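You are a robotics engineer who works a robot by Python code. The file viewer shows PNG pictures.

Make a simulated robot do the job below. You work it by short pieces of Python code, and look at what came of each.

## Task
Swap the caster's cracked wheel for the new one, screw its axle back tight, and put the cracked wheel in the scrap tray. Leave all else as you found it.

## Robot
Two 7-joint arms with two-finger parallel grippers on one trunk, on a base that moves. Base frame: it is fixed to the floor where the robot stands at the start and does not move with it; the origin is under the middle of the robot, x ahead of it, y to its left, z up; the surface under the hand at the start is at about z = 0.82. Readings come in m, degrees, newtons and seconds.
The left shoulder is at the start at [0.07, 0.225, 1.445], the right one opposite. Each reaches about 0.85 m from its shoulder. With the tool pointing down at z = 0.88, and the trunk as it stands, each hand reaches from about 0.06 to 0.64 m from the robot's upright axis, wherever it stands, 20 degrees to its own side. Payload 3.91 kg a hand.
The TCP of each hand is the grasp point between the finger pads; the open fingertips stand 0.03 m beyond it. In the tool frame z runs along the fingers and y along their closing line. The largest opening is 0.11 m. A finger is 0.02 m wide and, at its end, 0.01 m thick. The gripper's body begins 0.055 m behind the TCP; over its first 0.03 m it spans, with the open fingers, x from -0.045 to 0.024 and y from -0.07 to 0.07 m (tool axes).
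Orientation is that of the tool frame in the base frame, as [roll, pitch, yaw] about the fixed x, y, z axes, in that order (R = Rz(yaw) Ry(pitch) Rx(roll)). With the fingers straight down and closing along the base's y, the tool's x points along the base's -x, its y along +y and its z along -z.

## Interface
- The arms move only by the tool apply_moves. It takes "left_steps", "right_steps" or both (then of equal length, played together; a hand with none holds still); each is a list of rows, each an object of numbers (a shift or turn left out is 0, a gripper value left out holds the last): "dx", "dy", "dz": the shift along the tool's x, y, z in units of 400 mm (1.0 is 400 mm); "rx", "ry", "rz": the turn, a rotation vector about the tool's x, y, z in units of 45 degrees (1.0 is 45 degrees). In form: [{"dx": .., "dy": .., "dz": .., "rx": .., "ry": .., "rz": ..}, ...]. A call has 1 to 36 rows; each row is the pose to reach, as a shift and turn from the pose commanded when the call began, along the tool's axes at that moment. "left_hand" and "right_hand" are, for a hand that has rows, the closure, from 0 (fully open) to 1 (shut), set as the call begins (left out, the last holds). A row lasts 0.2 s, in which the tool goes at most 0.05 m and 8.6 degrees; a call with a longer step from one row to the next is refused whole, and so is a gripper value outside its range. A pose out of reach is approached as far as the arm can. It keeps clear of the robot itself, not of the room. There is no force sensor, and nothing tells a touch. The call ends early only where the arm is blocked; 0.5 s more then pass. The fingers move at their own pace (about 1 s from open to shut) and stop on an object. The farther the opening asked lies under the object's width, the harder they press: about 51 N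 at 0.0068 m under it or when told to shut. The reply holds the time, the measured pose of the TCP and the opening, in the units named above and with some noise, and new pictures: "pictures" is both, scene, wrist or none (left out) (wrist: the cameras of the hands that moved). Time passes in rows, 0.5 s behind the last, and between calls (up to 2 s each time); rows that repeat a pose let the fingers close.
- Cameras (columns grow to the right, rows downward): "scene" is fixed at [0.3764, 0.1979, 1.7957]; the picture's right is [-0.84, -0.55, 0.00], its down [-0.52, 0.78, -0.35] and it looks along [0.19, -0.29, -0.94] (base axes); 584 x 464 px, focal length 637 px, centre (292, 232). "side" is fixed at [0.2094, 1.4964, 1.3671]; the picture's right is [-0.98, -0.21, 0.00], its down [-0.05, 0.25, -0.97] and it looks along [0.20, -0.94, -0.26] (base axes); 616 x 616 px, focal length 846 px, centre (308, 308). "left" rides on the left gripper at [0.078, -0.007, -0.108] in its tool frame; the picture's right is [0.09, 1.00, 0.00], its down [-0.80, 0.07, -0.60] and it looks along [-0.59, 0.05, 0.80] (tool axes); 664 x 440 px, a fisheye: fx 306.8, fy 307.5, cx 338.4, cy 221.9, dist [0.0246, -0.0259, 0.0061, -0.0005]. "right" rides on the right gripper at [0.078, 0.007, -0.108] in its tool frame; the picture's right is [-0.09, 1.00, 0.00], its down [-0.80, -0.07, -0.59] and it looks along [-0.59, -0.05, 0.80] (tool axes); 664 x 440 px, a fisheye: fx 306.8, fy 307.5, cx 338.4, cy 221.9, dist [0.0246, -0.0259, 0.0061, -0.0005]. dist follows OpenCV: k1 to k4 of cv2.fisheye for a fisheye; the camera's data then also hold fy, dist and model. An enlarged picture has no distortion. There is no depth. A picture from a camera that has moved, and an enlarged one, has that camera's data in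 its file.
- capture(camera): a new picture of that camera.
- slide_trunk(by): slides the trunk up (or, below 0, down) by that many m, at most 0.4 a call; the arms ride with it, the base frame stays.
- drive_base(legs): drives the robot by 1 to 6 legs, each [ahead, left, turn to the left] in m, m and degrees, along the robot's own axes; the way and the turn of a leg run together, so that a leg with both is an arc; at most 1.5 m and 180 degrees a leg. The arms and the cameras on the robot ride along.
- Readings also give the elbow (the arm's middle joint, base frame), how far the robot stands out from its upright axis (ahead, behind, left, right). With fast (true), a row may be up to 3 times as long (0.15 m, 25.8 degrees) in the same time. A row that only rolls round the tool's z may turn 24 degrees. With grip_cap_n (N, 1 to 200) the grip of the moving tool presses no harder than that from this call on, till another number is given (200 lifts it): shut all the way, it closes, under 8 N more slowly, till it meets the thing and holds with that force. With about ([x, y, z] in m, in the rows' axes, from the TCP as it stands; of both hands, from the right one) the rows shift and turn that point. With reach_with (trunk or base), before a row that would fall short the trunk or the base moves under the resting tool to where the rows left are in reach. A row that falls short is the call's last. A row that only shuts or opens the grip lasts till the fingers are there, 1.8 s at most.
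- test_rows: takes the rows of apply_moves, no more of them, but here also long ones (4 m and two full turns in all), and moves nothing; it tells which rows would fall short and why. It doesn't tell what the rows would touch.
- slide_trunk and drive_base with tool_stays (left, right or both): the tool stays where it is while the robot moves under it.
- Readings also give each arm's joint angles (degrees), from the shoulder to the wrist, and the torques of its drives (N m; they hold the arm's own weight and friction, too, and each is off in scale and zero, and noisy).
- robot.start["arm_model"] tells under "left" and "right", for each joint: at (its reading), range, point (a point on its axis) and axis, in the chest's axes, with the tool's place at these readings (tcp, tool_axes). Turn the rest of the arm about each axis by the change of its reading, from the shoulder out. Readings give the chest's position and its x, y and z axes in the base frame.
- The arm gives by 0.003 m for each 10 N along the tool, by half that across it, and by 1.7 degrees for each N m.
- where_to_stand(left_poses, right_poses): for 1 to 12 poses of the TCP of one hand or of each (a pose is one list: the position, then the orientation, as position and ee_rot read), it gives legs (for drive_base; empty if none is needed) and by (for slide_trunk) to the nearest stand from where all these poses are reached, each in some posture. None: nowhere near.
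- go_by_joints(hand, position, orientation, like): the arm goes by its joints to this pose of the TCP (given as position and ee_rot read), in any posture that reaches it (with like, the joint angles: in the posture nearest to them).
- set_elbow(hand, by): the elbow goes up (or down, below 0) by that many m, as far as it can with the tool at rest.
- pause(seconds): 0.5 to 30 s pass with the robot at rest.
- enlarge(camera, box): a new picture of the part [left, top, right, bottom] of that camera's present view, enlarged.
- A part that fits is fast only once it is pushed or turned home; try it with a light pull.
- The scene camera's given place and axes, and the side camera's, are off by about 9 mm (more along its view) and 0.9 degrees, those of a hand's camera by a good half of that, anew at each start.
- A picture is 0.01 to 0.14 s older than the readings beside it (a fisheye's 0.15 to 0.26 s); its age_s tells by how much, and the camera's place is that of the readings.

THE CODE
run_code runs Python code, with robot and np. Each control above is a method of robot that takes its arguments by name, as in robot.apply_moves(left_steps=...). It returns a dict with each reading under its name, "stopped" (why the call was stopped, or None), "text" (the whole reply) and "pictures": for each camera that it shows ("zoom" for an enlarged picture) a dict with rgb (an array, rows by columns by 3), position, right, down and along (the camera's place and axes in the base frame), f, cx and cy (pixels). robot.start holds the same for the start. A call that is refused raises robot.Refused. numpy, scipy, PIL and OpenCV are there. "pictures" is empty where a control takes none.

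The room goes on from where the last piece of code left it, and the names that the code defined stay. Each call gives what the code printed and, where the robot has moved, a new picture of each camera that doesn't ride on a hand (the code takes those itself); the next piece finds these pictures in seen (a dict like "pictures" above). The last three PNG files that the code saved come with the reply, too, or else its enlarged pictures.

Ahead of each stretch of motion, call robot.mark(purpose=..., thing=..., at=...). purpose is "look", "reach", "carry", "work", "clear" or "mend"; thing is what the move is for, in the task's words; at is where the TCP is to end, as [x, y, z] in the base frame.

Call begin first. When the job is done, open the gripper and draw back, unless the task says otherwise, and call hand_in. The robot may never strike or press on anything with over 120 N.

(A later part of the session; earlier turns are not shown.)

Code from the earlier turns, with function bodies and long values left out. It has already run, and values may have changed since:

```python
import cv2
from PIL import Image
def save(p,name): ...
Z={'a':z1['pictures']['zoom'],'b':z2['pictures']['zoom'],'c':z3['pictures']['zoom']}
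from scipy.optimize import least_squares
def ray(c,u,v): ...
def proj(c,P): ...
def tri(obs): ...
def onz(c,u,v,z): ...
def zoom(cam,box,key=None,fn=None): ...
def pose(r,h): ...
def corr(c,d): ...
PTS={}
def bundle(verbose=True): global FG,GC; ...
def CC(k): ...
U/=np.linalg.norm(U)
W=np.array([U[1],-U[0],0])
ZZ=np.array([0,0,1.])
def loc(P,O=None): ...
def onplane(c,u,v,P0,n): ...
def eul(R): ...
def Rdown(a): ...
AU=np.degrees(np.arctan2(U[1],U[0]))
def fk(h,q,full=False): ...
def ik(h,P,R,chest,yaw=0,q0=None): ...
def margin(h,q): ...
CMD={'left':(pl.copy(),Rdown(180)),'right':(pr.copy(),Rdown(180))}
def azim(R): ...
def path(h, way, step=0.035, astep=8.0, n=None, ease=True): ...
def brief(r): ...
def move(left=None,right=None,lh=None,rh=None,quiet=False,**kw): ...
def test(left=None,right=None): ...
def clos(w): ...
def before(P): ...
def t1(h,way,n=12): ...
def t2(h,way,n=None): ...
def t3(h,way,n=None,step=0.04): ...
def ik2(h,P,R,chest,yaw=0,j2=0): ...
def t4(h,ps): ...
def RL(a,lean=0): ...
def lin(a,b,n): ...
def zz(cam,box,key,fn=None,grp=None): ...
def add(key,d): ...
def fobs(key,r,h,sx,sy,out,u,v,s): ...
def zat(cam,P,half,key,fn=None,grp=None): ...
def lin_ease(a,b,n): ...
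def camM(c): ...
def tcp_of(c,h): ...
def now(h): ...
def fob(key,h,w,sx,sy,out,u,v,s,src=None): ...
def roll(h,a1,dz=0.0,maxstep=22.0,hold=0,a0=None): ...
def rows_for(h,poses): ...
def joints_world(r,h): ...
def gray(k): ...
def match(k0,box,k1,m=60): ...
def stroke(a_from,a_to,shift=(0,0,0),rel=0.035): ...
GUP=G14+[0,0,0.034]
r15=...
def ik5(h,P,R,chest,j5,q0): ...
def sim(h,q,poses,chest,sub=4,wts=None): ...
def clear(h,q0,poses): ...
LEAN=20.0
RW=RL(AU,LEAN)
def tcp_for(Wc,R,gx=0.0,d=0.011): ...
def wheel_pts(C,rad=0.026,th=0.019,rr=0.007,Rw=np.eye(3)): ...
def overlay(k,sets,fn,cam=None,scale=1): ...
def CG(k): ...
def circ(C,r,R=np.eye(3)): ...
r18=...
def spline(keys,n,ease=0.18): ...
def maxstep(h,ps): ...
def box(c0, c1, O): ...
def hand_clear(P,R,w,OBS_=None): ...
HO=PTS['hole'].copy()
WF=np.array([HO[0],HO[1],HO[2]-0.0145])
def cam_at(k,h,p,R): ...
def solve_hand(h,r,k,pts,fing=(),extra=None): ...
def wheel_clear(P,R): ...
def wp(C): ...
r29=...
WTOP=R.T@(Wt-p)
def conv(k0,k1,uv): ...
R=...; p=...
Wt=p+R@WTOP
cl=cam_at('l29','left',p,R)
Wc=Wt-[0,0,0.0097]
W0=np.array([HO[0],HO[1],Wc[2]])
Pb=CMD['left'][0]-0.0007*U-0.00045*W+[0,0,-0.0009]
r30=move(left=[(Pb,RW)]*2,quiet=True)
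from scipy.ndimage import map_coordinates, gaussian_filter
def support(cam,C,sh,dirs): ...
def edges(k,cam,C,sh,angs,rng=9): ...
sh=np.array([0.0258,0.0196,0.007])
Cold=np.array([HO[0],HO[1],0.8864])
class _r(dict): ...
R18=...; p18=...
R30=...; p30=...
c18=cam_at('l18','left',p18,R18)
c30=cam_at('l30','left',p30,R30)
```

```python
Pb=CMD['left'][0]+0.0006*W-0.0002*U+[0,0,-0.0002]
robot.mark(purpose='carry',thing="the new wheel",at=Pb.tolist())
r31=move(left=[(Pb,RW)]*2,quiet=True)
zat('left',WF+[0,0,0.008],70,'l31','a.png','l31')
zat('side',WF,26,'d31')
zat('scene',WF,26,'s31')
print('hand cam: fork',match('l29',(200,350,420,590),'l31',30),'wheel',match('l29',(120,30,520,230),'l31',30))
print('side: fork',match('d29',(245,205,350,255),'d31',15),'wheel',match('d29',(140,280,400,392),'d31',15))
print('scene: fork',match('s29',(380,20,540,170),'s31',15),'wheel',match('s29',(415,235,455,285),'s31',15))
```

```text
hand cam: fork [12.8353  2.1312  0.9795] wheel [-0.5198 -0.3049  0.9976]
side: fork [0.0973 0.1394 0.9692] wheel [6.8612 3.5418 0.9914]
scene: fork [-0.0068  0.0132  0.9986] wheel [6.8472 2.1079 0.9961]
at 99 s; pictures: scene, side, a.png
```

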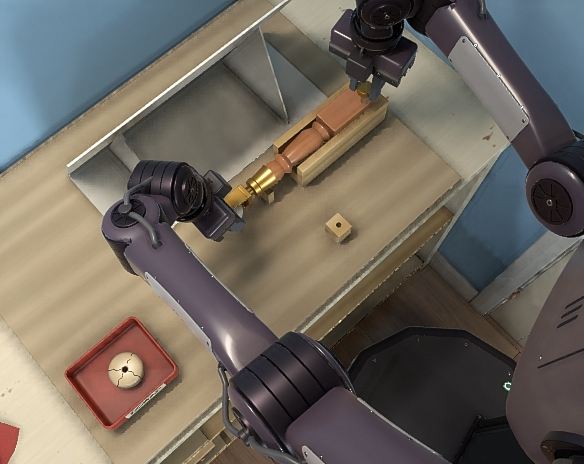

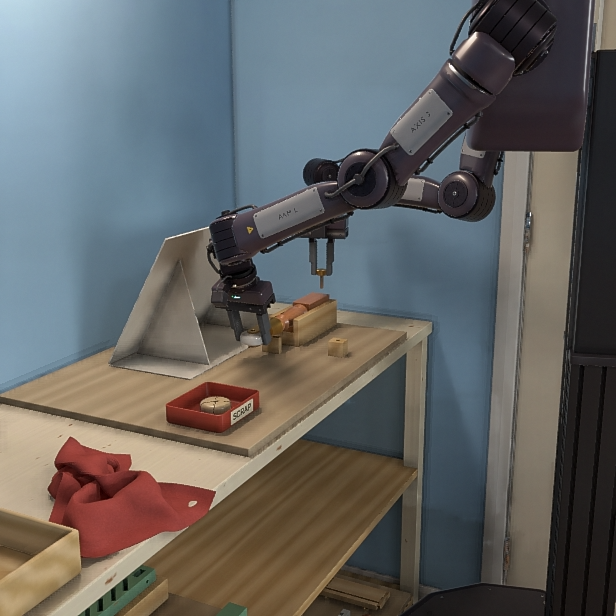

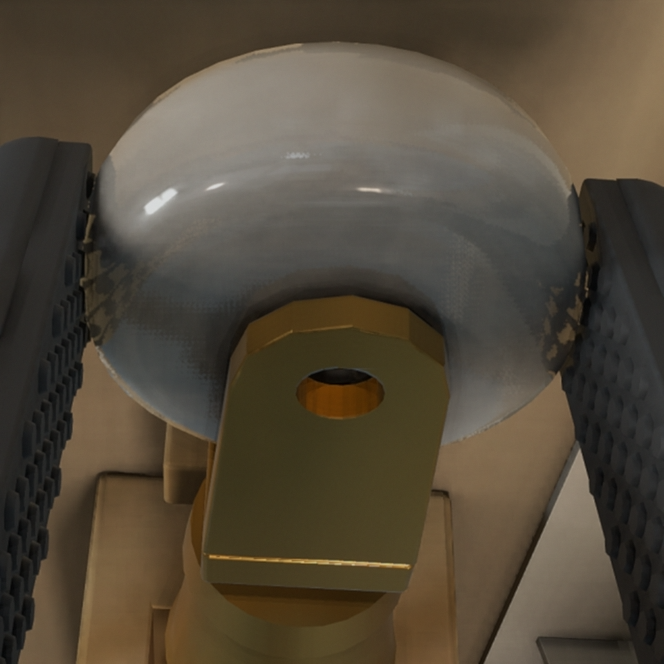

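```python
def chk(n):
    zat('left',WF+[0,0,0.008],70,'l%d'%n,'a.png','l%d'%n); zat('side',WF,26,'d%d'%n); zat('scene',WF,26,'s%d'%n)
    print('hand cam: fork',match('l29',(200,350,420,590),'l%d'%n,30),'wheel',match('l29',(120,30,520,230),'l%d'%n,30))
    print('side: fork',match('d29',(245,205,350,255),'d%d'%n,15),'wheel',match('d29',(140,280,400,392),'d%d'%n,15))
    print('scene: fork',match('s29',(380,20,540,170),'s%d'%n,15),'wheel',match('s29',(415,235,455,285),'s%d'%n,15))
for r in (r29,r30,r31): print(r['t'],r['left_position'],r['left_joint angles'])
Pb=CMD['left'][0]+0.0013*W
robot.mark(purpose='carry',thing="the new wheel",at=Pb.tolist())
r32=move(left=[(Pb,RW)]*3,quiet=True); print(r32['t'],r32['left_position'],r32['left_joint angles'])
chk(32)
```

```text
98.3 [0.6671, -0.0323, 0.9088] [39.2, -6.1, -16.1, 30.9, -53.0, -57.6, -39.4]
98.8 [0.666, -0.0341, 0.9076] [39.2, -6.2, -16.2, 30.8, -52.8, -57.5, -39.5]
99.3 [0.6658, -0.0342, 0.9076] [39.2, -6.2, -16.2, 30.8, -52.9, -57.4, -39.5]
100.0 [0.6692, -0.0346, 0.9091] [39.8, -6.3, -16.1, 30.0, -52.5, -57.3, -40.0]
hand cam: fork [-2.2801  0.9037  0.9726] wheel [ 0.2304 -0.5068  0.9973]
side: fork [ 0.1475 -0.0232  0.9936] wheel [-7.0824 -0.8314  0.9958]
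scene: fork [-0.0077  0.0026  0.9978] wheel [-5.3223 -4.9077  0.9938]
at 100 s; pictures: scene, side, a.png
```

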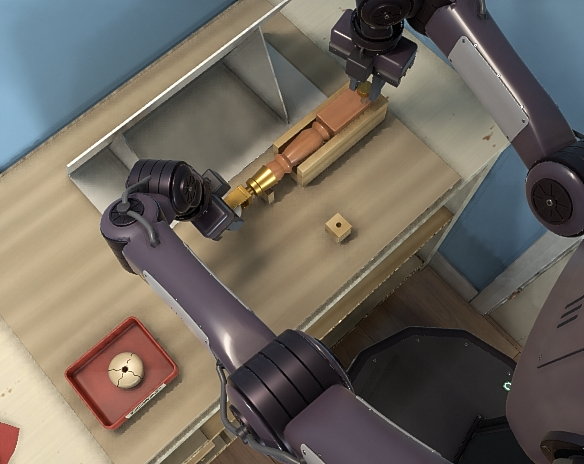

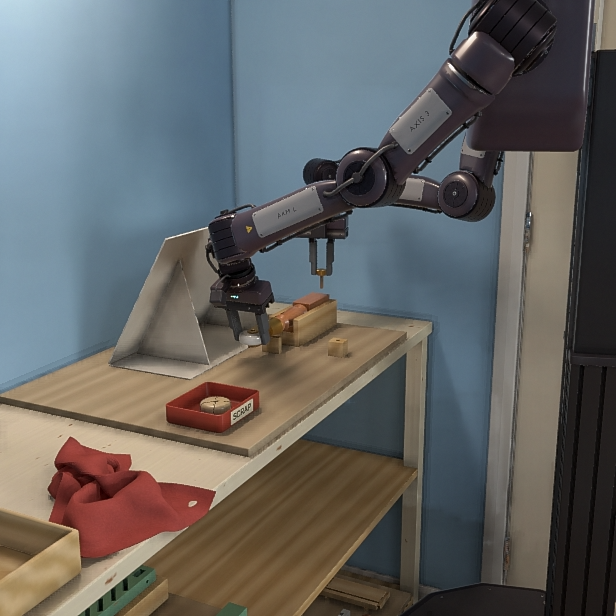

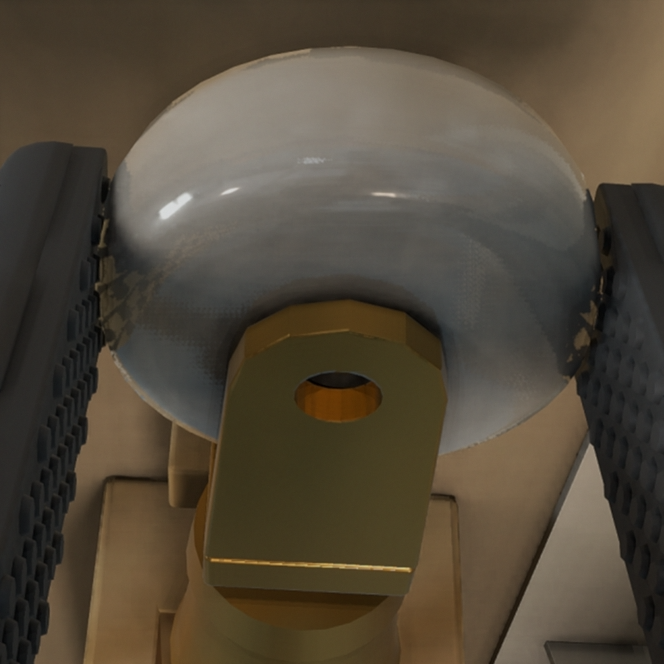

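```python
chk(33); now('left')
```

```text
hand cam: fork [-2.2816  0.9052  0.9726] wheel [ 0.2301 -0.5073  0.9973]
side: fork [ 0.1482 -0.0182  0.9935] wheel [-7.0826 -0.8299  0.9959]
scene: fork [-0.0082  0.0036  0.9977] wheel [-5.3164 -4.9092  0.9939]
left now [ 0.6677 -0.0349  0.9091] err mm [-2.2374 -0.6445  0.4653] deg [ 0.1342 -0.1719  0.0331] age 0.227
at 100 s; pictures: a.png
```

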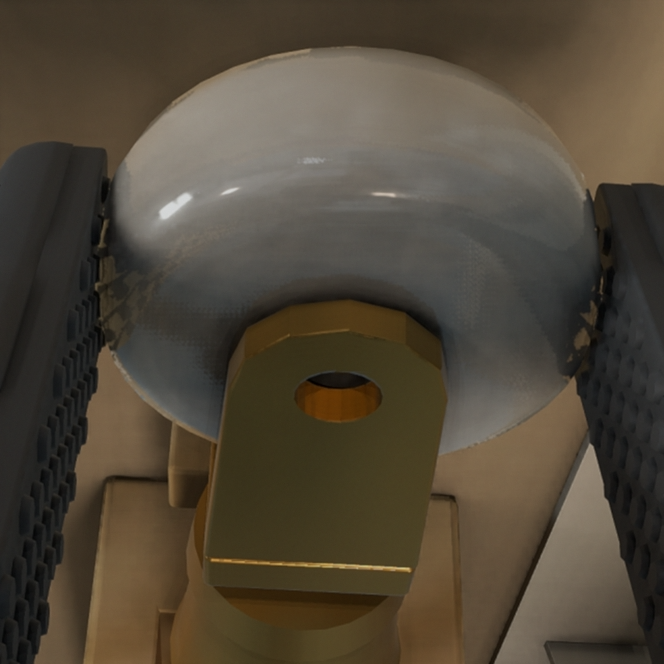

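```python
Pb=CMD['left'][0]-0.0010*W-0.0003*U+[0,0,-0.0006]
robot.mark(purpose='carry',thing="the new wheel",at=Pb.tolist())
r34=move(left=[(Pb,RW)]*5,quiet=True); print(r34['t'],r34['left_position'],r34['left_joint angles'])
chk(34)
```

```text
101.1 [0.6662, -0.035, 0.9077] [39.4, -6.2, -16.2, 30.4, -52.7, -57.2, -39.8]
hand cam: fork [5.4572 2.8786 0.9812] wheel [-0.4578 -0.2715  0.9979]
side: fork [0.265  0.2384 0.9634] wheel [1.8418 3.7344 0.9943]
scene: fork [0.0005 0.1101 0.9971] wheel [2.3314 1.0539 0.9943]
at 101 s; pictures: scene, side, a.png
```

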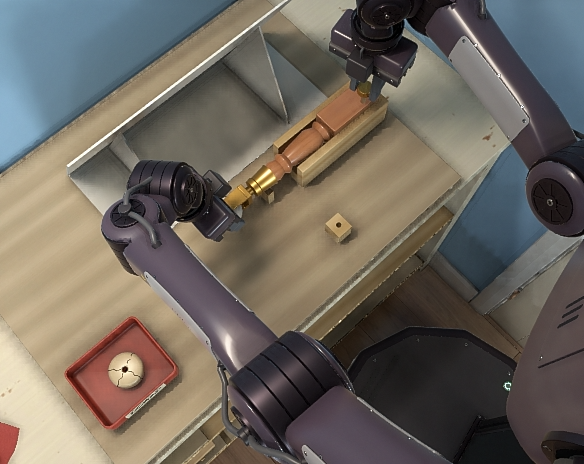

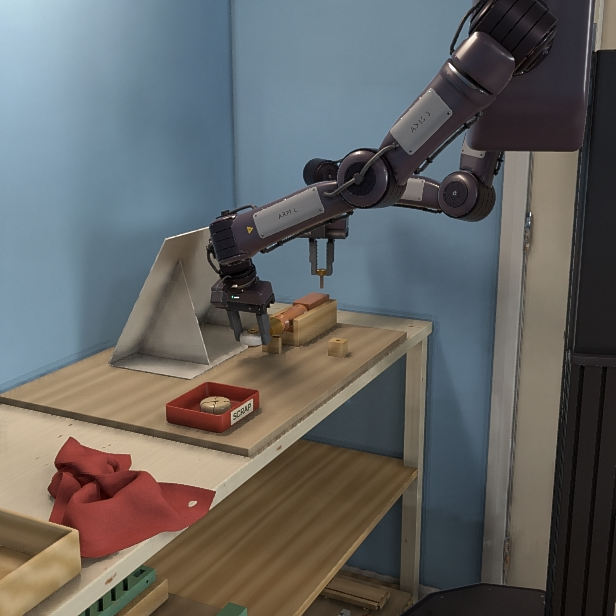

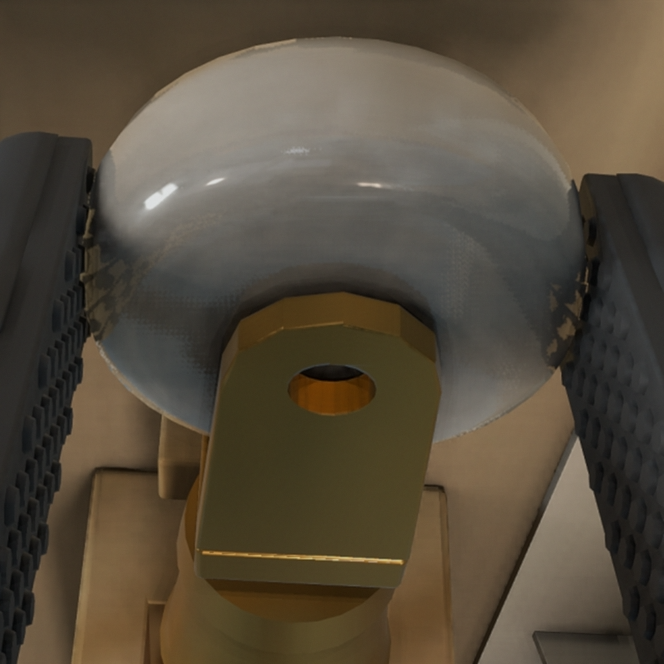

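```python
robot.mark(purpose='clear',thing="the new wheel",at=CMD['left'][0].tolist())
r35=move(left=[CMD['left']]*3,lh=clos(0.066),quiet=True); print(r35['t'],r35['left_grip_width'])
chk(35); save(Z['d35'],'b.png'); save(Z['s35'],'c.png')
print('side wheel (mid only)',match('d34',(200,285,395,395),'d35',15),'left edge',match('d34',(150,345,230,395),'d35',15))
```

```text
102.3 0.0656
hand cam: fork [ 7.706  12.7174  0.9541] wheel [1.6808 9.3902 0.9922]
side: fork [0.1464 0.1999 0.9628] wheel [3.6651 3.5588 0.9397]
scene: fork [0.0012 0.1039 0.9956] wheel [2.2098 2.7707 0.9864]
side wheel (mid only) [ 1.2195 -0.2179  0.9508] left edge [ 0.1091 -0.037   0.9725]
at 102 s; pictures: scene, side, a.png, b.png, c.png
```

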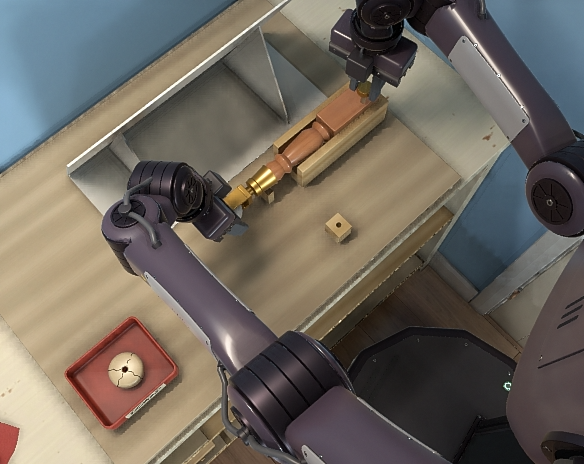

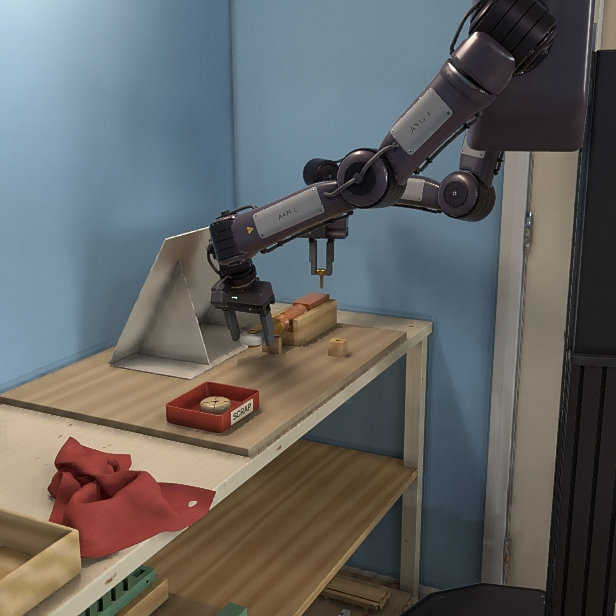

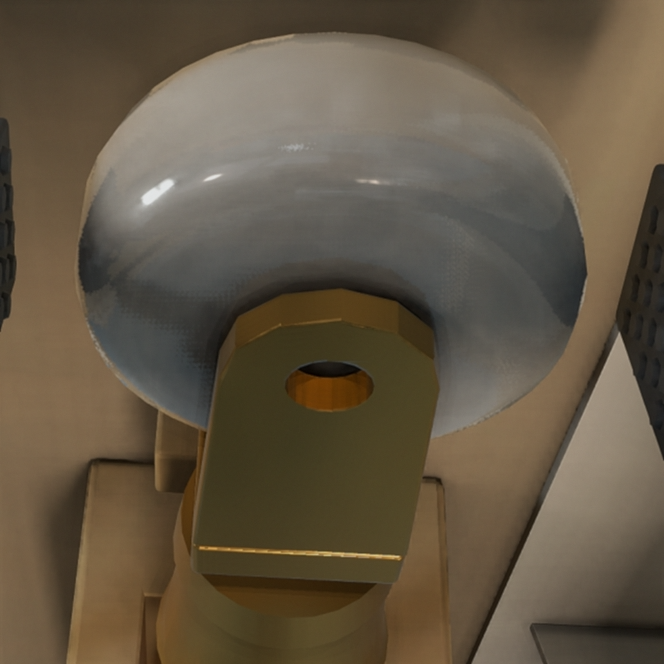

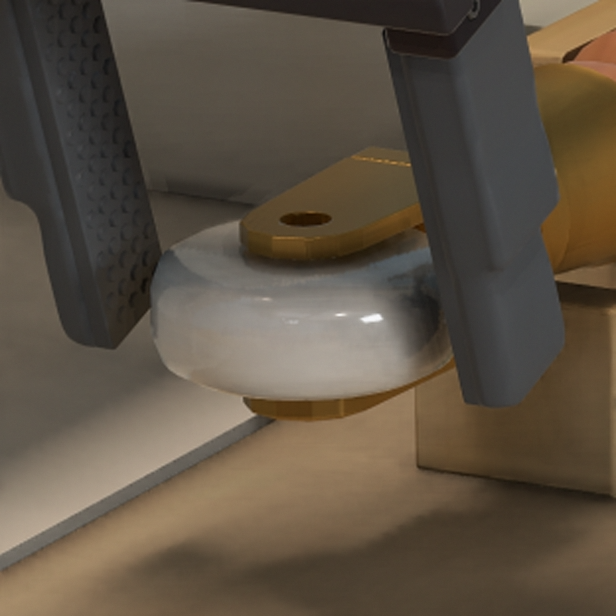

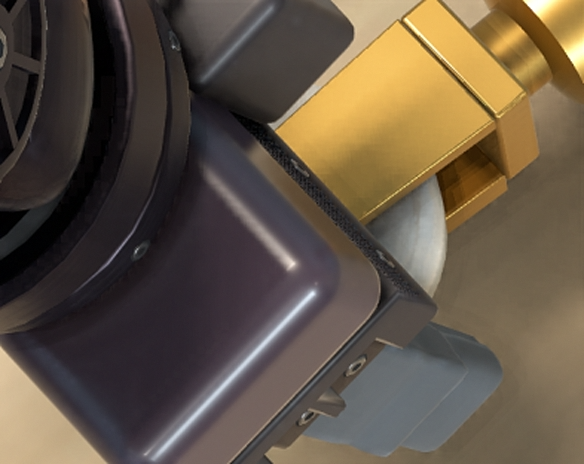

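```python
Pl0=CMD['left'][0].copy(); WAIT=np.array([0.48,0.26,0.955])
lp=[(Pl0+RW@[0,0,-s],RW) for s in (0.008,0.024)]+spline([(Pl0+RW@[0,0,-0.024],AU,LEAN),(Pl0+0.06*U-0.02*W+[0,0,0.045],AU,LEAN),(WAIT,AU+14,5)],13,0.08)
PA=GUP+[0,0,-0.006]
rp=[CMD['right']]*3+spline([(CMD['right'][0],270),(PA-0.04*U-0.003*W+[0,0,0.018],287),(PA+[0,0,0.006],290)],10,0.15)+[(PA,Rdown(290))]*2
print(len(lp),len(rp),maxstep('left',lp),maxstep('right',rp),GUP)
r=robot.test_rows(left_steps=rows_for('left',lp),right_steps=rows_for('right',rp)); print(r['text'])
clear('left',r35['left_joint angles'],lp); Q=clear('right',r35['right_joint angles'],rp)
print([round(float(np.linalg.norm((a[0]-b[0])[:2])),3) for a,b in zip(lp,rp)])
```

```text
15 15 (np.float64(0.03812551988259244), np.float64(3.293628882291607)) (np.float64(0.03412940153421171), np.float64(2.491214760401227)) [ 0.667  -0.0408  0.9743]
every row is in reach
   left end q [  -2.   16.   13.   94. -108.  -68.    6.] min dist joint-centre to panel edge 0.088 elbow U 0.254 j5 range -108.0 -53.0
   right end q [ 33.  -7. -20.  53. -49. -84. -40.] min dist joint-centre to panel edge 0.089 elbow U -0.144 j5 range -65.0 -49.0
[0.282, 0.288, 0.301, 0.282, 0.265, 0.25, 0.236, 0.225, 0.222, 0.226, 0.239, 0.258, 0.283, 0.318, 0.354]
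at 102 s; pictures: scene, side
```

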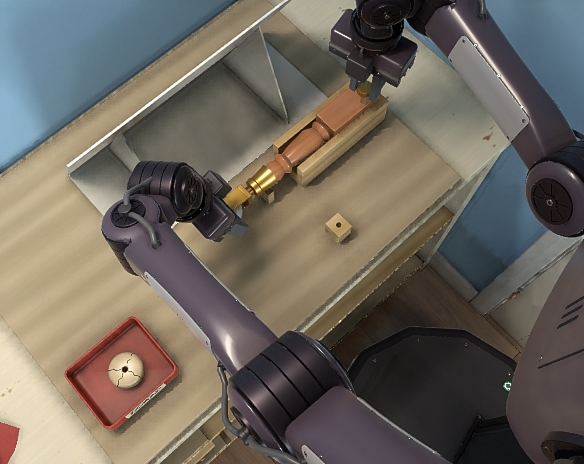

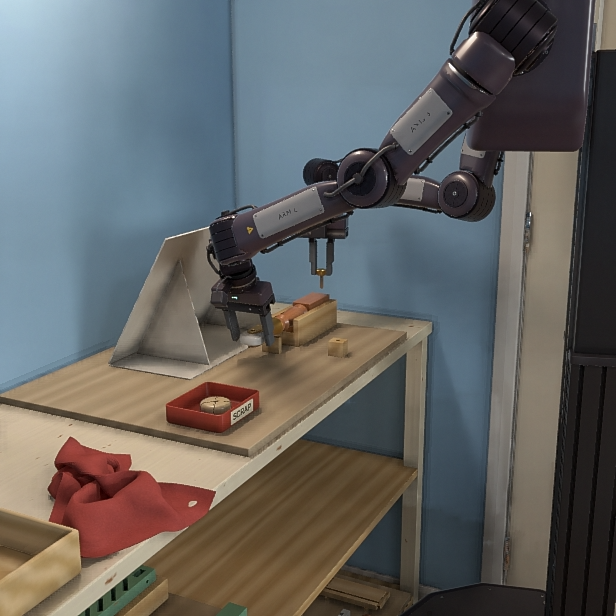

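```python
WAIT=np.array([0.47,0.25,0.955])
lp=[(Pl0+RW@[0,0,-s],RW) for s in (0.008,0.024)]+spline([(Pl0+RW@[0,0,-0.024],AU,LEAN),(Pl0+0.06*U-0.02*W+[0,0,0.045],AU,LEAN-2),(WAIT,AU-6,2)],13,0.08)
rp=rp+[rp[-1]]; lp=lp+[lp[-1]]
r=robot.test_rows(left_steps=rows_for('left',lp),right_steps=rows_for('right',rp)); print(r['text']); clear('left',r35['left_joint angles'],lp)
if 'short' not in r['text']:
    robot.mark(purpose='carry',thing="the caster's axle",at=PA.tolist())
    r36=move(left=lp,right=rp); now('right')
    zat('right',HO+[0,0,0.003],50,'r36','a.png','r36')
    zat('side',HO+[0,0,0.006],26,'d36','b.png')
    zat('scene',HO-[0,0,0.003],24,'s36','c.png')
```

```text
every row is in reach
   left end q [  -2.   16.   10.   96. -112.  -71.   -7.] min dist joint-centre to panel edge 0.088 elbow U 0.254 j5 range -112.0 -53.0
left err mm [-2.9  0.1  2.2] deg [0.0344 0.0938 0.0161]
right err mm [-2.491  -0.5743  0.4327] deg [-0.3504  0.085   0.0995]
left [0.4671 0.2501 0.9572] [-179.9, 2.0, 69.9] w 0.0656 q [34.9, 63.7, -69.5, 107.1, -65.2, -27.7, 12.2] tq [8.99, 6.64, 5.64, 2.94, 0.02, -0.04, -0.02]
right [ 0.6645 -0.0414  0.9687] [179.8, -0.3, -69.9] w 0.0228 q [31.6, -7.4, -19.3, 54.8, -49.5, -85.1, -40.4] tq [18.85, -4.38, 1.1, 8.81, -0.1, -0.15, -0.09]
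t 108.0 stopped None chest [0.1319, -0.0258, 1.4442] base [0.1252, -0.0304, 0.2]
right now [ 0.6644 -0.0415  0.9684] err mm [-2.5561 -0.6531  0.1508] deg [-0.4561  0.0526  0.0573] age 0.193
at 108 s; pictures: scene, side, a.png, b.png, c.png
```

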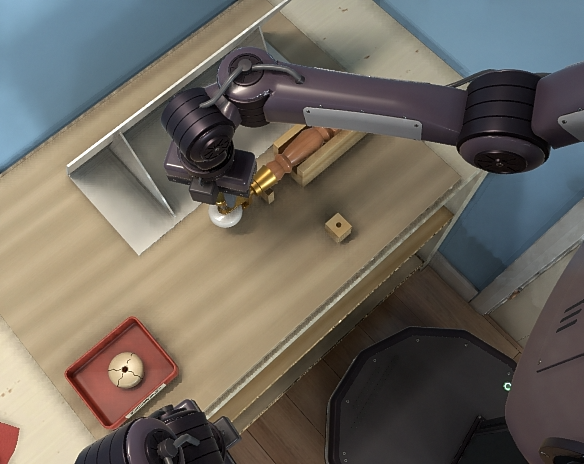

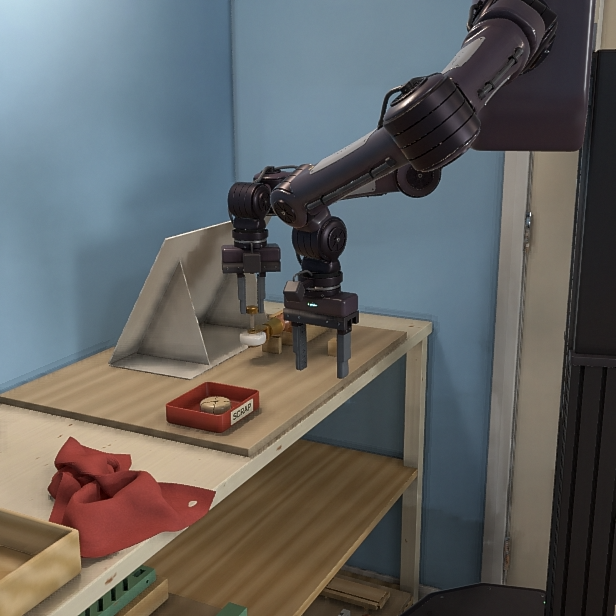

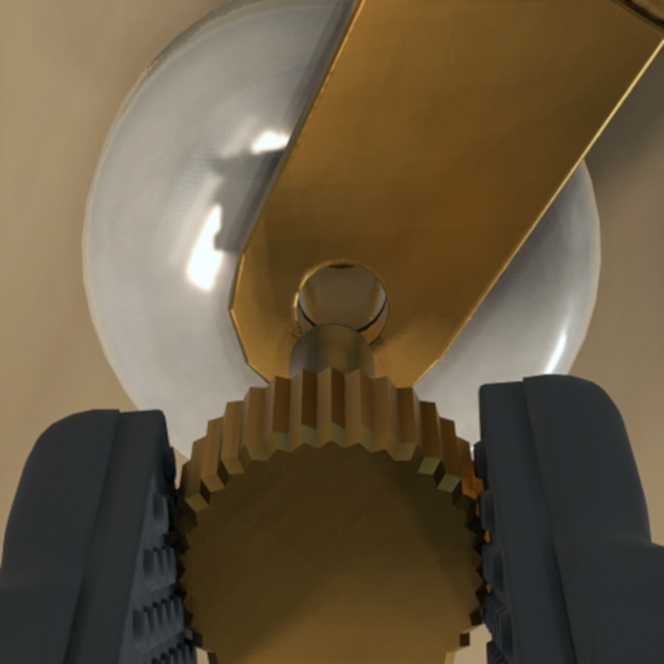

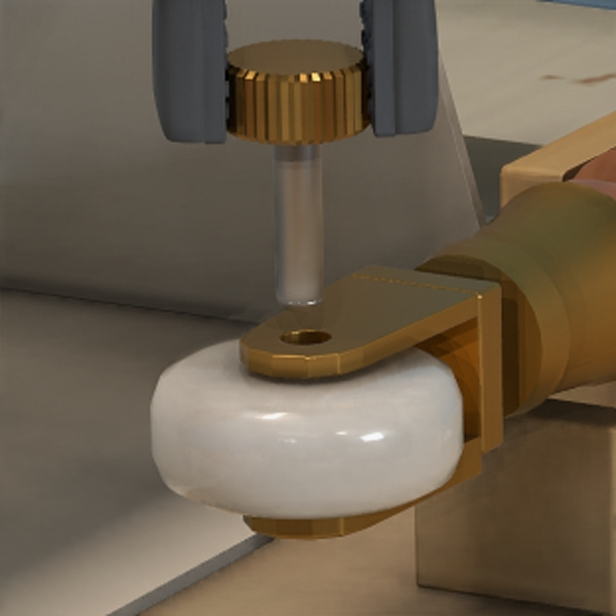

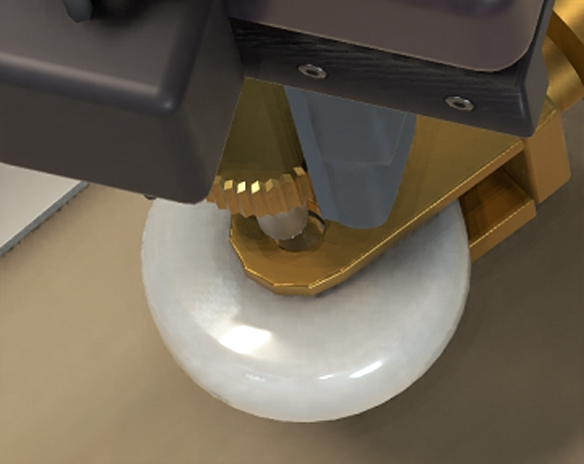

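```python
def axle_pts(T,ax=ZZ,L=0.012):
    return np.vstack([circ(T,0.0033),circ(T+ax*0.0007,0.004),circ(T+ax*L,0.004)])
def fit_tip(r,kh,holeh,kd,holed,obs):
    p,R=solve_hand('right',r,kh,[(kh,HO,holeh)])
    cams={kh:cam_at(kh,'right',p,R)}; 
    offs={kh:np.array(holeh)-proj(cams[kh],HO)}
    for k,uv in holed.items(): cams[k]=CC(k); offs[k]=np.array(uv)-proj(cams[k],HO)
    def f(T):
        out=[]
        for k,kind,val in obs:
            uv=proj(cams[k],axle_pts(T,L=0.002))+offs[k]
            out.append({'xc':(uv[:,0].min()+uv[:,0].max())/2,'top':uv[:,1].min(),'bot':uv[:,1].max()}[kind]-val)
        return np.array(out)
    s=least_squares(f,HO+[0,0,0.006],x_scale=0.001); print('tip - hole mm',(s.x-HO)*1000,'res',s.fun,'offs',offs)
    return s.x,p,R,cams
Tip,p36,R36,cams=fit_tip(r36,'r36',(342,306),'d36',{'d36':(306,337),'s36':(299,229)},[('r36','xc',332),('r36','top',323),('d36','xc',299),('d36','bot',306),('s36','bot',240),('s36','xc',284)])
TT=R36.T@(Tip-p36); print('tip in tool',TT*1000)
overlay('r36',[(axle_pts(Tip),(0,255,0)),(circ(HO,0.0044),(255,0,0)),(wp(np.array([HO[0],HO[1],0.8865])),(255,0,0))],'a.png',cam=cams['r36'])
overlay('s36',[(axle_pts(Tip),(0,255,0)),(circ(HO,0.0044),(255,0,0)),(wp(np.array([HO[0],HO[1],0.8865])),(255,0,0))],'c.png')
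overlay('d36',[(axle_pts(Tip,L=0.03),(0,255,0)),(circ(HO,0.0044),(255,0,0)),(wp(np.array([HO[0],HO[1],0.8865])),(255,0,0))],'b.png')
```

```text
hand [ 0.6645 -0.0388  0.9695] vs cmd [-2.5029  1.9859  1.2353] res [ 0.   2.2  0.8  0.3 -0.  -0.  -0.1  0.3]
tip - hole mm [0.2893 2.4539 7.5056] res [ 0.2254 -2.2547  0.1776 -3.1077  4.3247 -1.9871] offs {'r36': array([ 0.1053, -0.3854]), 'd36': array([ 1.8415, -1.7964]), 's36': array([5.2632, 0.6652])}
tip in tool [ 0.0112 -0.1968 60.5299]
at 108 s; pictures: a.png, c.png, b.png
```

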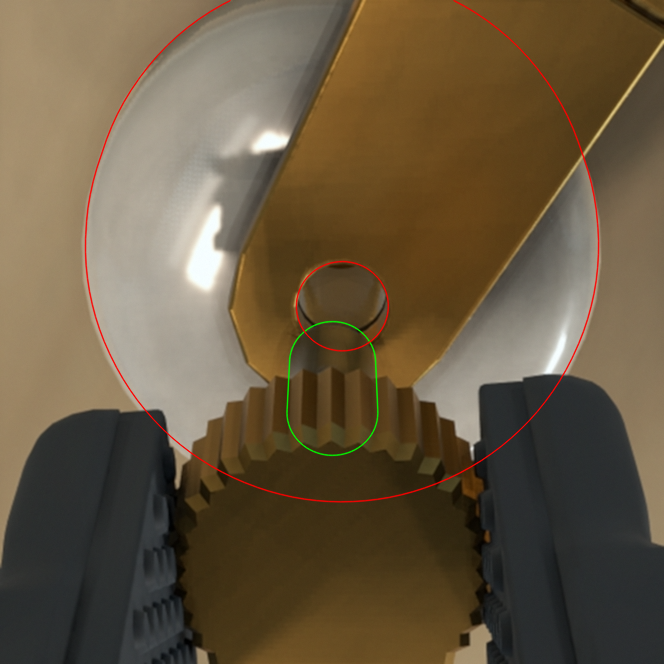

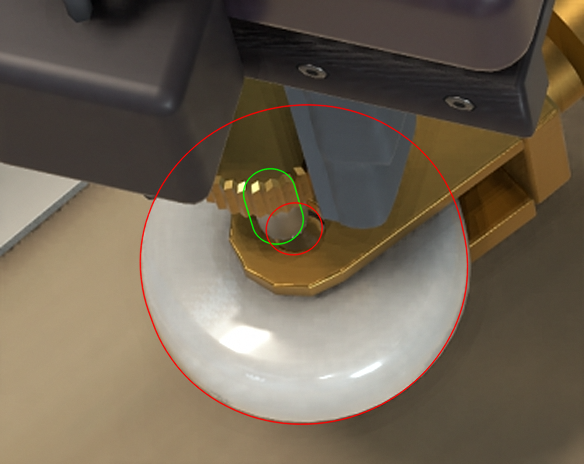

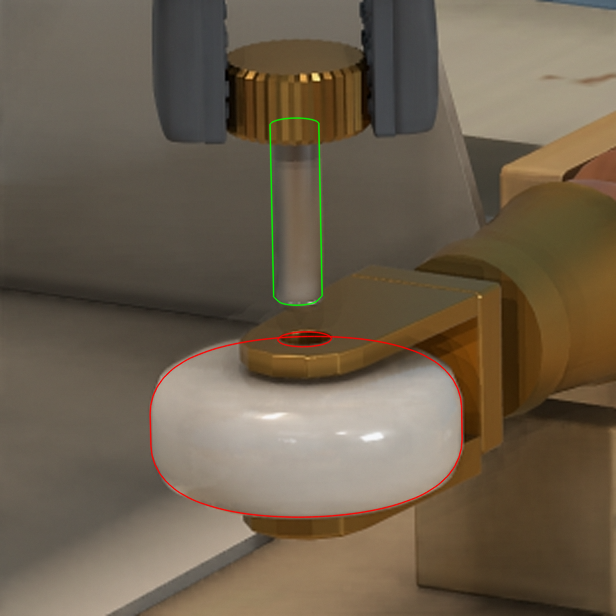

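```python
zat('right',HO-0.012*U,65,'r36b','b.png','r36')
save(Z['r14a'],'a.png')
zat('scene',HO+[0,0,0.002],12,'s36b','c.png')
for k in ('r36b','r14a','r15a'): print(k,[proj(CC(k),PTS[n]).round(1) for n in ('hole','k2-','k2+')])
Tip15,p15,R15,_=fit_tip(r15,'r15a',(333,326),'d15',{'d15':(305,419)},[('r15a','xc',332),('r15a','top',346),('d15','xc',305),('d15','bot',356)])
print(R15.T@(Tip15-p15)*1000)
Tip,p36,R36,cams=fit_tip(r36,'r36',(342,306),'d36',{'d36':(306,337)},[('r36','xc',332),('r36','top',323),('d36','xc',299),('d36','bot',306)])
```

```text
r36b [array([282.6, 439. ]), array([520.1, 241.4]), array([340., 132.])]
r14a [array([332.3, 328. ]), array([583.7, 127.6]), array([393. ,  13.6])]
r15a [array([331.3, 328.1]), array([567.4, 130.1]), array([388.2,  20.5])]
hand [ 0.664  -0.0415  0.9775] vs cmd [-2.9489 -0.68    9.2368] res [-0.4  0.1  0.1  0.   0.  -0.   0.   0. ]
tip - hole mm [-0.2484  0.7183 14.499 ] res [ 0.7842 -0.0132 -1.295   0.0106] offs {'r15a': array([-0.0747, -0.0568]), 'd15': array([ 0.0645, -0.6032])}
[-0.623  -0.1931 61.5367]
hand [ 0.6645 -0.0388  0.9695] vs cmd [-2.5029  1.9859  1.2353] res [ 0.   2.2  0.8  0.3 -0.  -0.  -0.1  0.3]
tip - hole mm [0.2135 2.8255 7.0817] res [-0.0256  0.0005  0.0455 -0.0005] offs {'r36': array([ 0.1053, -0.3854]), 'd36': array([ 1.8415, -1.7964])}
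at 108 s; pictures: b.png, a.png, c.png
```

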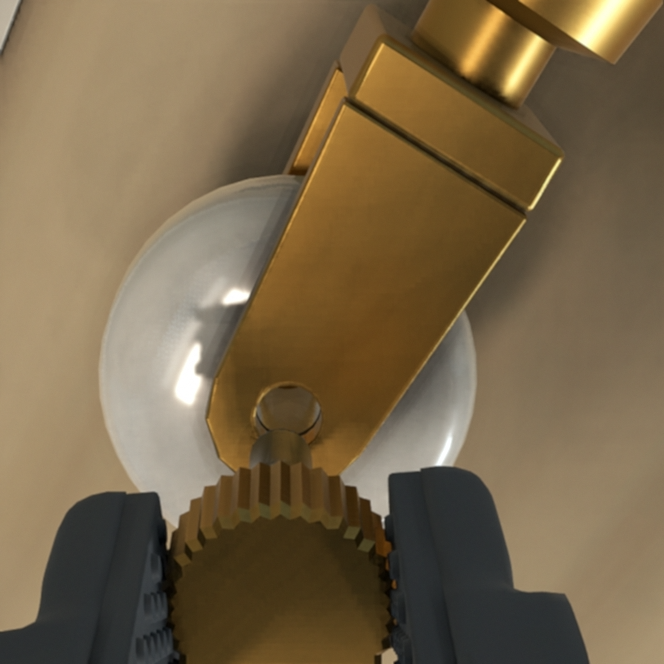

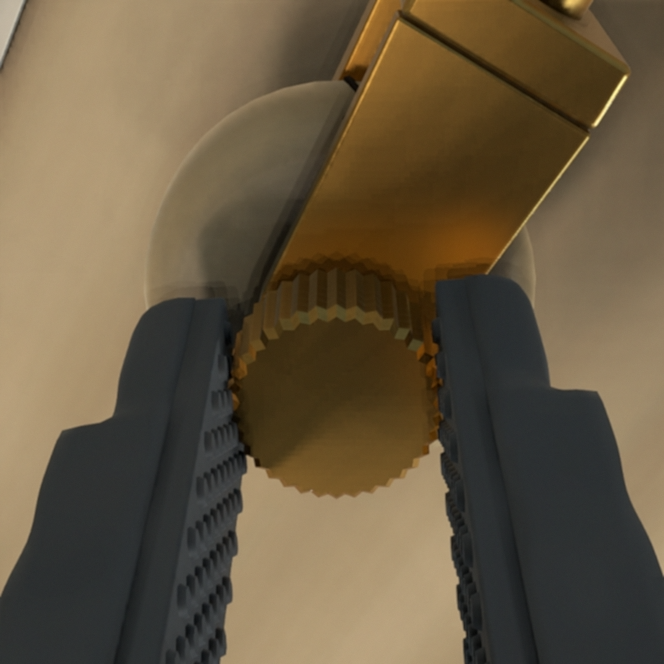

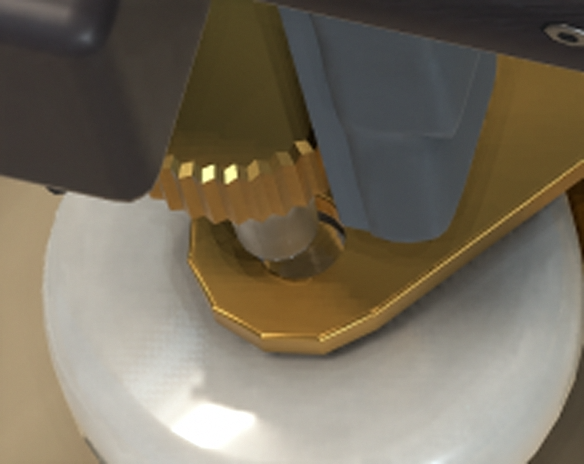

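```python
c=CC('s36b'); print(c['f'],c['f']/np.linalg.norm(c['position']-HO)/1000)
k='s36b'; im=np.asarray(Z[k]['rgb']).astype(np.uint8); 
alt=HO+np.array([0.0011,0.0003,0.0063])
overlay(k,[(axle_pts(Tip,L=0.004),(0,255,0)),(axle_pts(alt,L=0.004),(0,255,255)),(circ(HO,0.0044),(255,0,0))],'a.png',scale=3)
Image.open('a.png').crop((520,450,1220,1100)).save('a.png')
Image.fromarray(cv2.resize(im,None,fx=3,fy=3,interpolation=cv2.INTER_CUBIC)).crop((520,450,1220,1100)).save('b.png')
print(proj(c,HO)*3-[520,450])
```

```text
10198.6 10.455853478839359
[364.814  275.8091]
at 108 s; pictures: a.png, b.png
```

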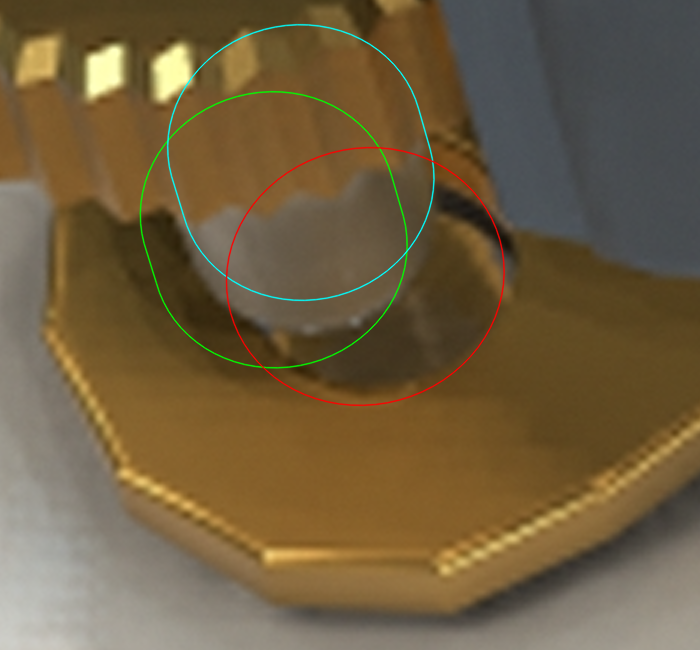

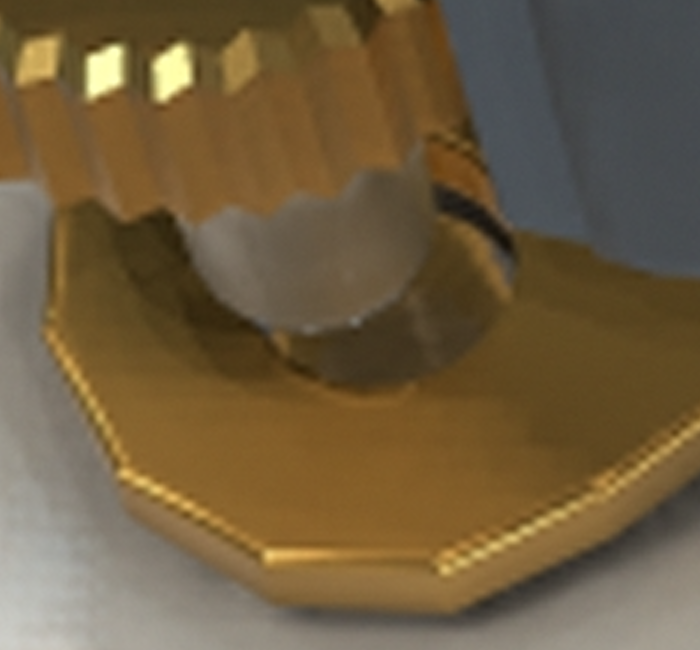

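```python
PB=CMD['right'][0]+[-0.0005,-0.0020,-0.0046]
robot.mark(purpose='carry',thing="the caster's axle",at=PB.tolist())
r37=move(right=[(PB,Rdown(290))]*5)
zat('right',HO+[0,0,0.001],30,'r37','a.png','r37')
zat('side',HO+[0,0,0.004],18,'d37','b.png')
zat('scene',HO+[0,0,0.002],12,'s37','c.png')
```

```text
right err mm [-2.091  -0.0743  1.1327] deg [-0.3504  0.085   0.0995]
left [0.4676 0.2498 0.9574] [-179.9, 2.0, 69.9] w 0.0656 q [35.0, 63.6, -69.4, 107.0, -65.3, -27.7, 12.2] tq [9.75, 6.8, 5.77, 3.1, -0.03, 0.02, -0.05]
right [ 0.6644 -0.0429  0.9648] [179.8, -0.3, -69.9] w 0.0228 q [31.6, -6.9, -19.8, 54.4, -49.2, -84.3, -40.5] tq [18.97, -4.67, 0.89, 8.56, -0.01, -0.09, -0.1]
t 109.1 stopped None chest [0.1317, -0.0257, 1.4442] base [0.1252, -0.0304, 0.2]
at 109 s; pictures: scene, side, a.png, b.png, c.png
```

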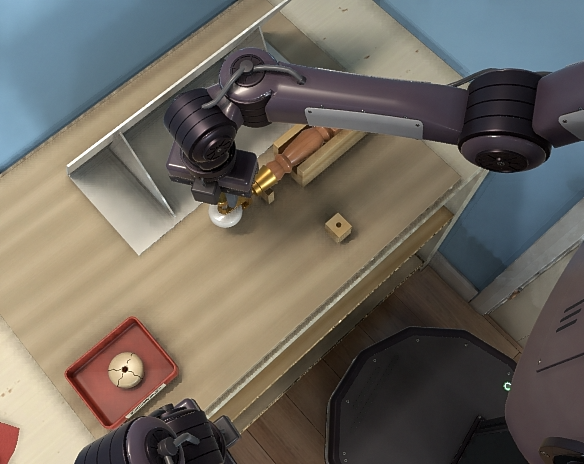

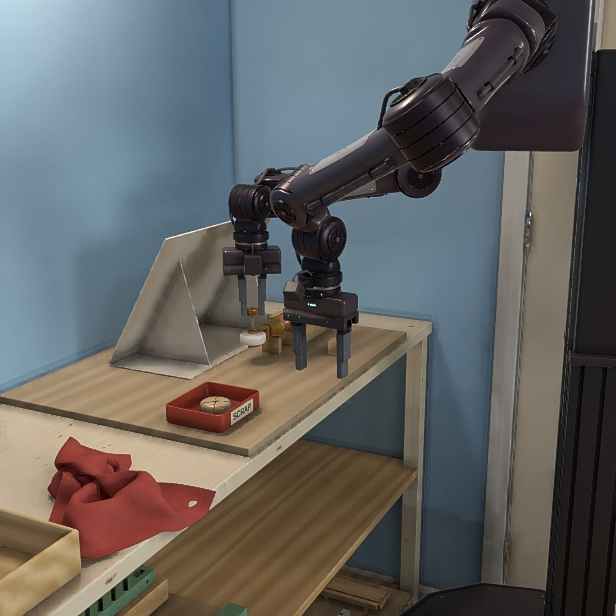

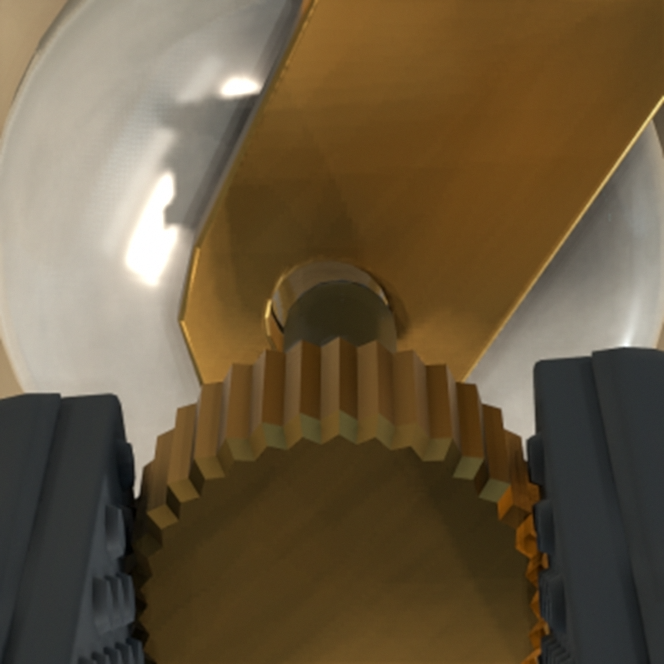

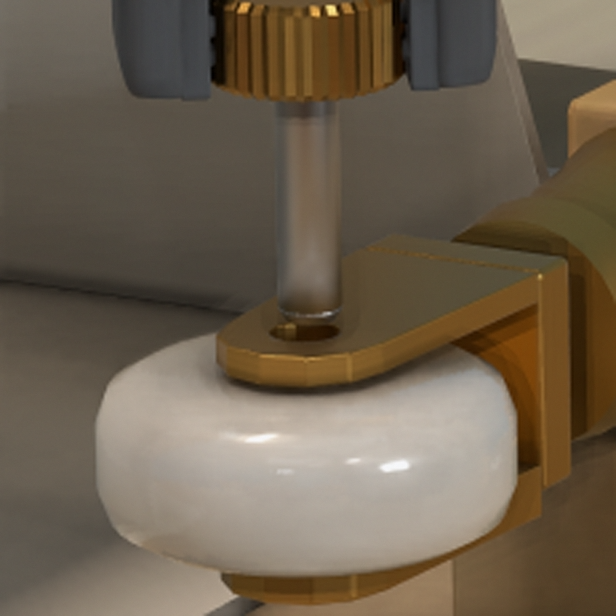

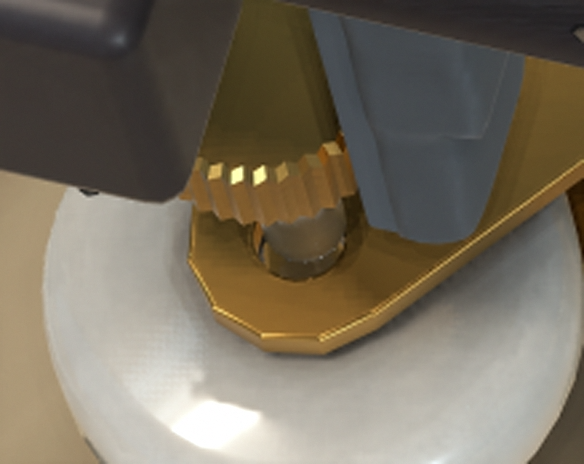

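```python
def look(n,h=0.004):
    zat('right',HO+[0,0,0.001],30,'r%d'%n,'a.png','r%d'%n); zat('side',HO+[0,0,h],22,'d%d'%n,'b.png'); zat('scene',HO+[0,0,0.002],14,'s%d'%n,'c.png')
PC=CMD['right'][0]+[0.0005,0.0006,-0.0044]
robot.mark(purpose='carry',thing="the caster's axle",at=PC.tolist())
r38=move(right=[(PC+[0,0,0.0028],Rdown(290))]+[(PC,Rdown(290))]*4,quiet=True); print(r38['right_position'],r38['right_joint torques'])
look(38); print(match('d37',(95,340,520,600),'d38',15), Z['d37']['f'],Z['d38']['f'])
```

```text
[0.6648, -0.0424, 0.9598] [18.89, -3.7, 1.34, 8.63, 0.03, -0.19, -0.09]
[15.     -4.      0.2311] 13539.6 11847.1
at 110 s; pictures: scene, side, a.png, b.png, c.png
```

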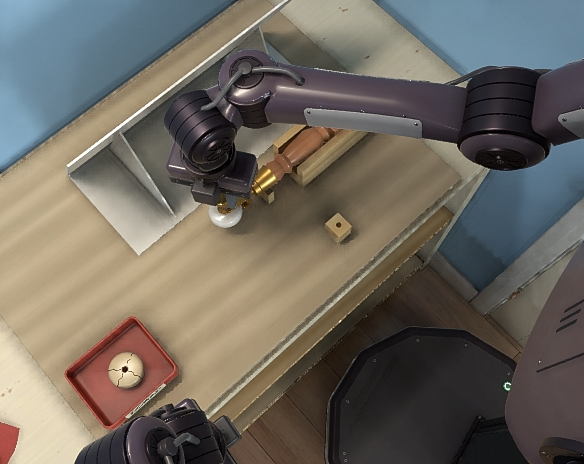

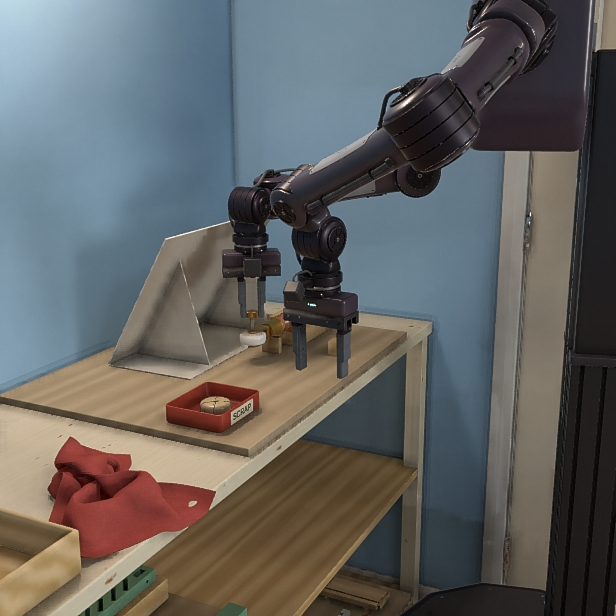

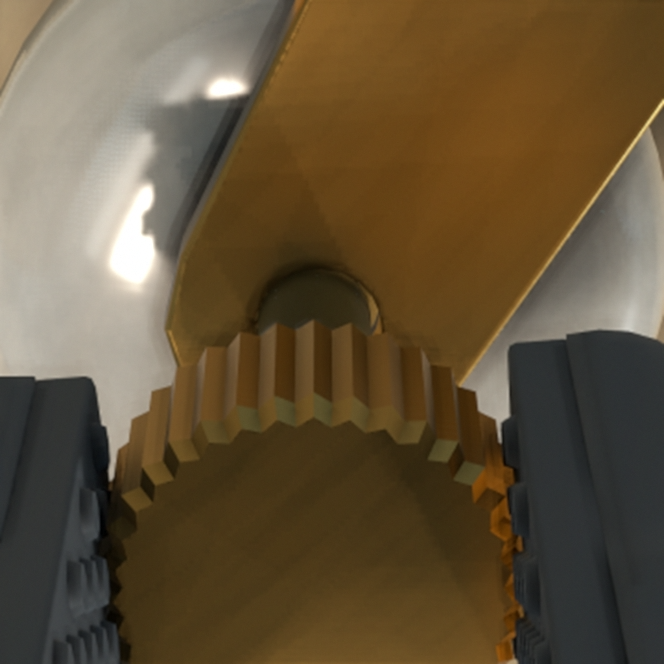

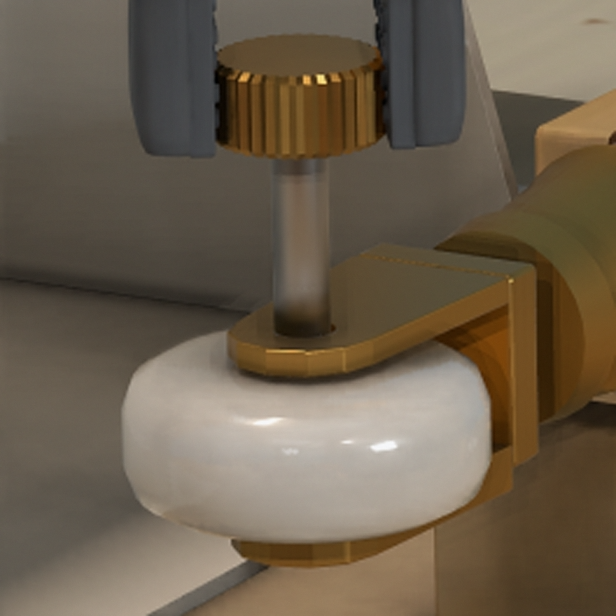

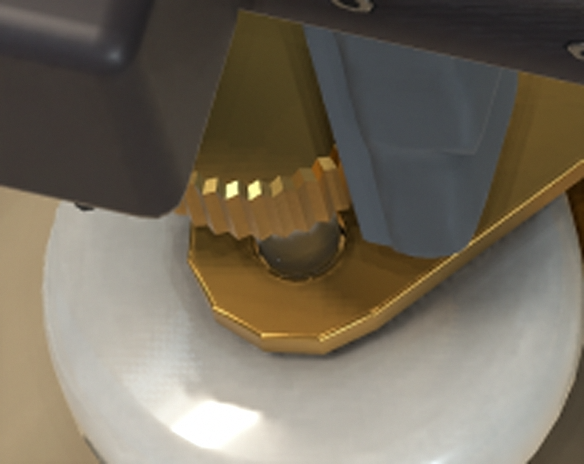

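```python
def sidem(n):
    k='d%dz'%n; zz('side',[227,305,279,357],k,'b.png'); return k
sidem(38)
PD=CMD['right'][0]+[-0.0003,-0.0001,-0.007]
robot.mark(purpose='work',thing="the caster's axle",at=PD.tolist())
r39=move(right=[(PD+[0,0,z],Rdown(290)) for z in (0.005,0.0035,0.002,0,0)],quiet=True); print(r39['right_position'],r39['right_joint torques'])
k=sidem(39)
print('fork',match('d38z',(380,330,510,510),k,20),'wheel',match('d38z',(140,420,420,560),k,20),'head',match('d38z',(235,100,365,200),k,70))
```

```text
[0.6633, -0.0433, 0.9539] [19.15, -4.07, 1.36, 7.87, -0.08, -0.3, -0.11]
fork [0.1924 0.2589 0.9986] wheel [0.0859 0.0178 0.9991] head [ 5.8295 34.9242  0.9711]
at 111 s; pictures: scene, side, b.png
```

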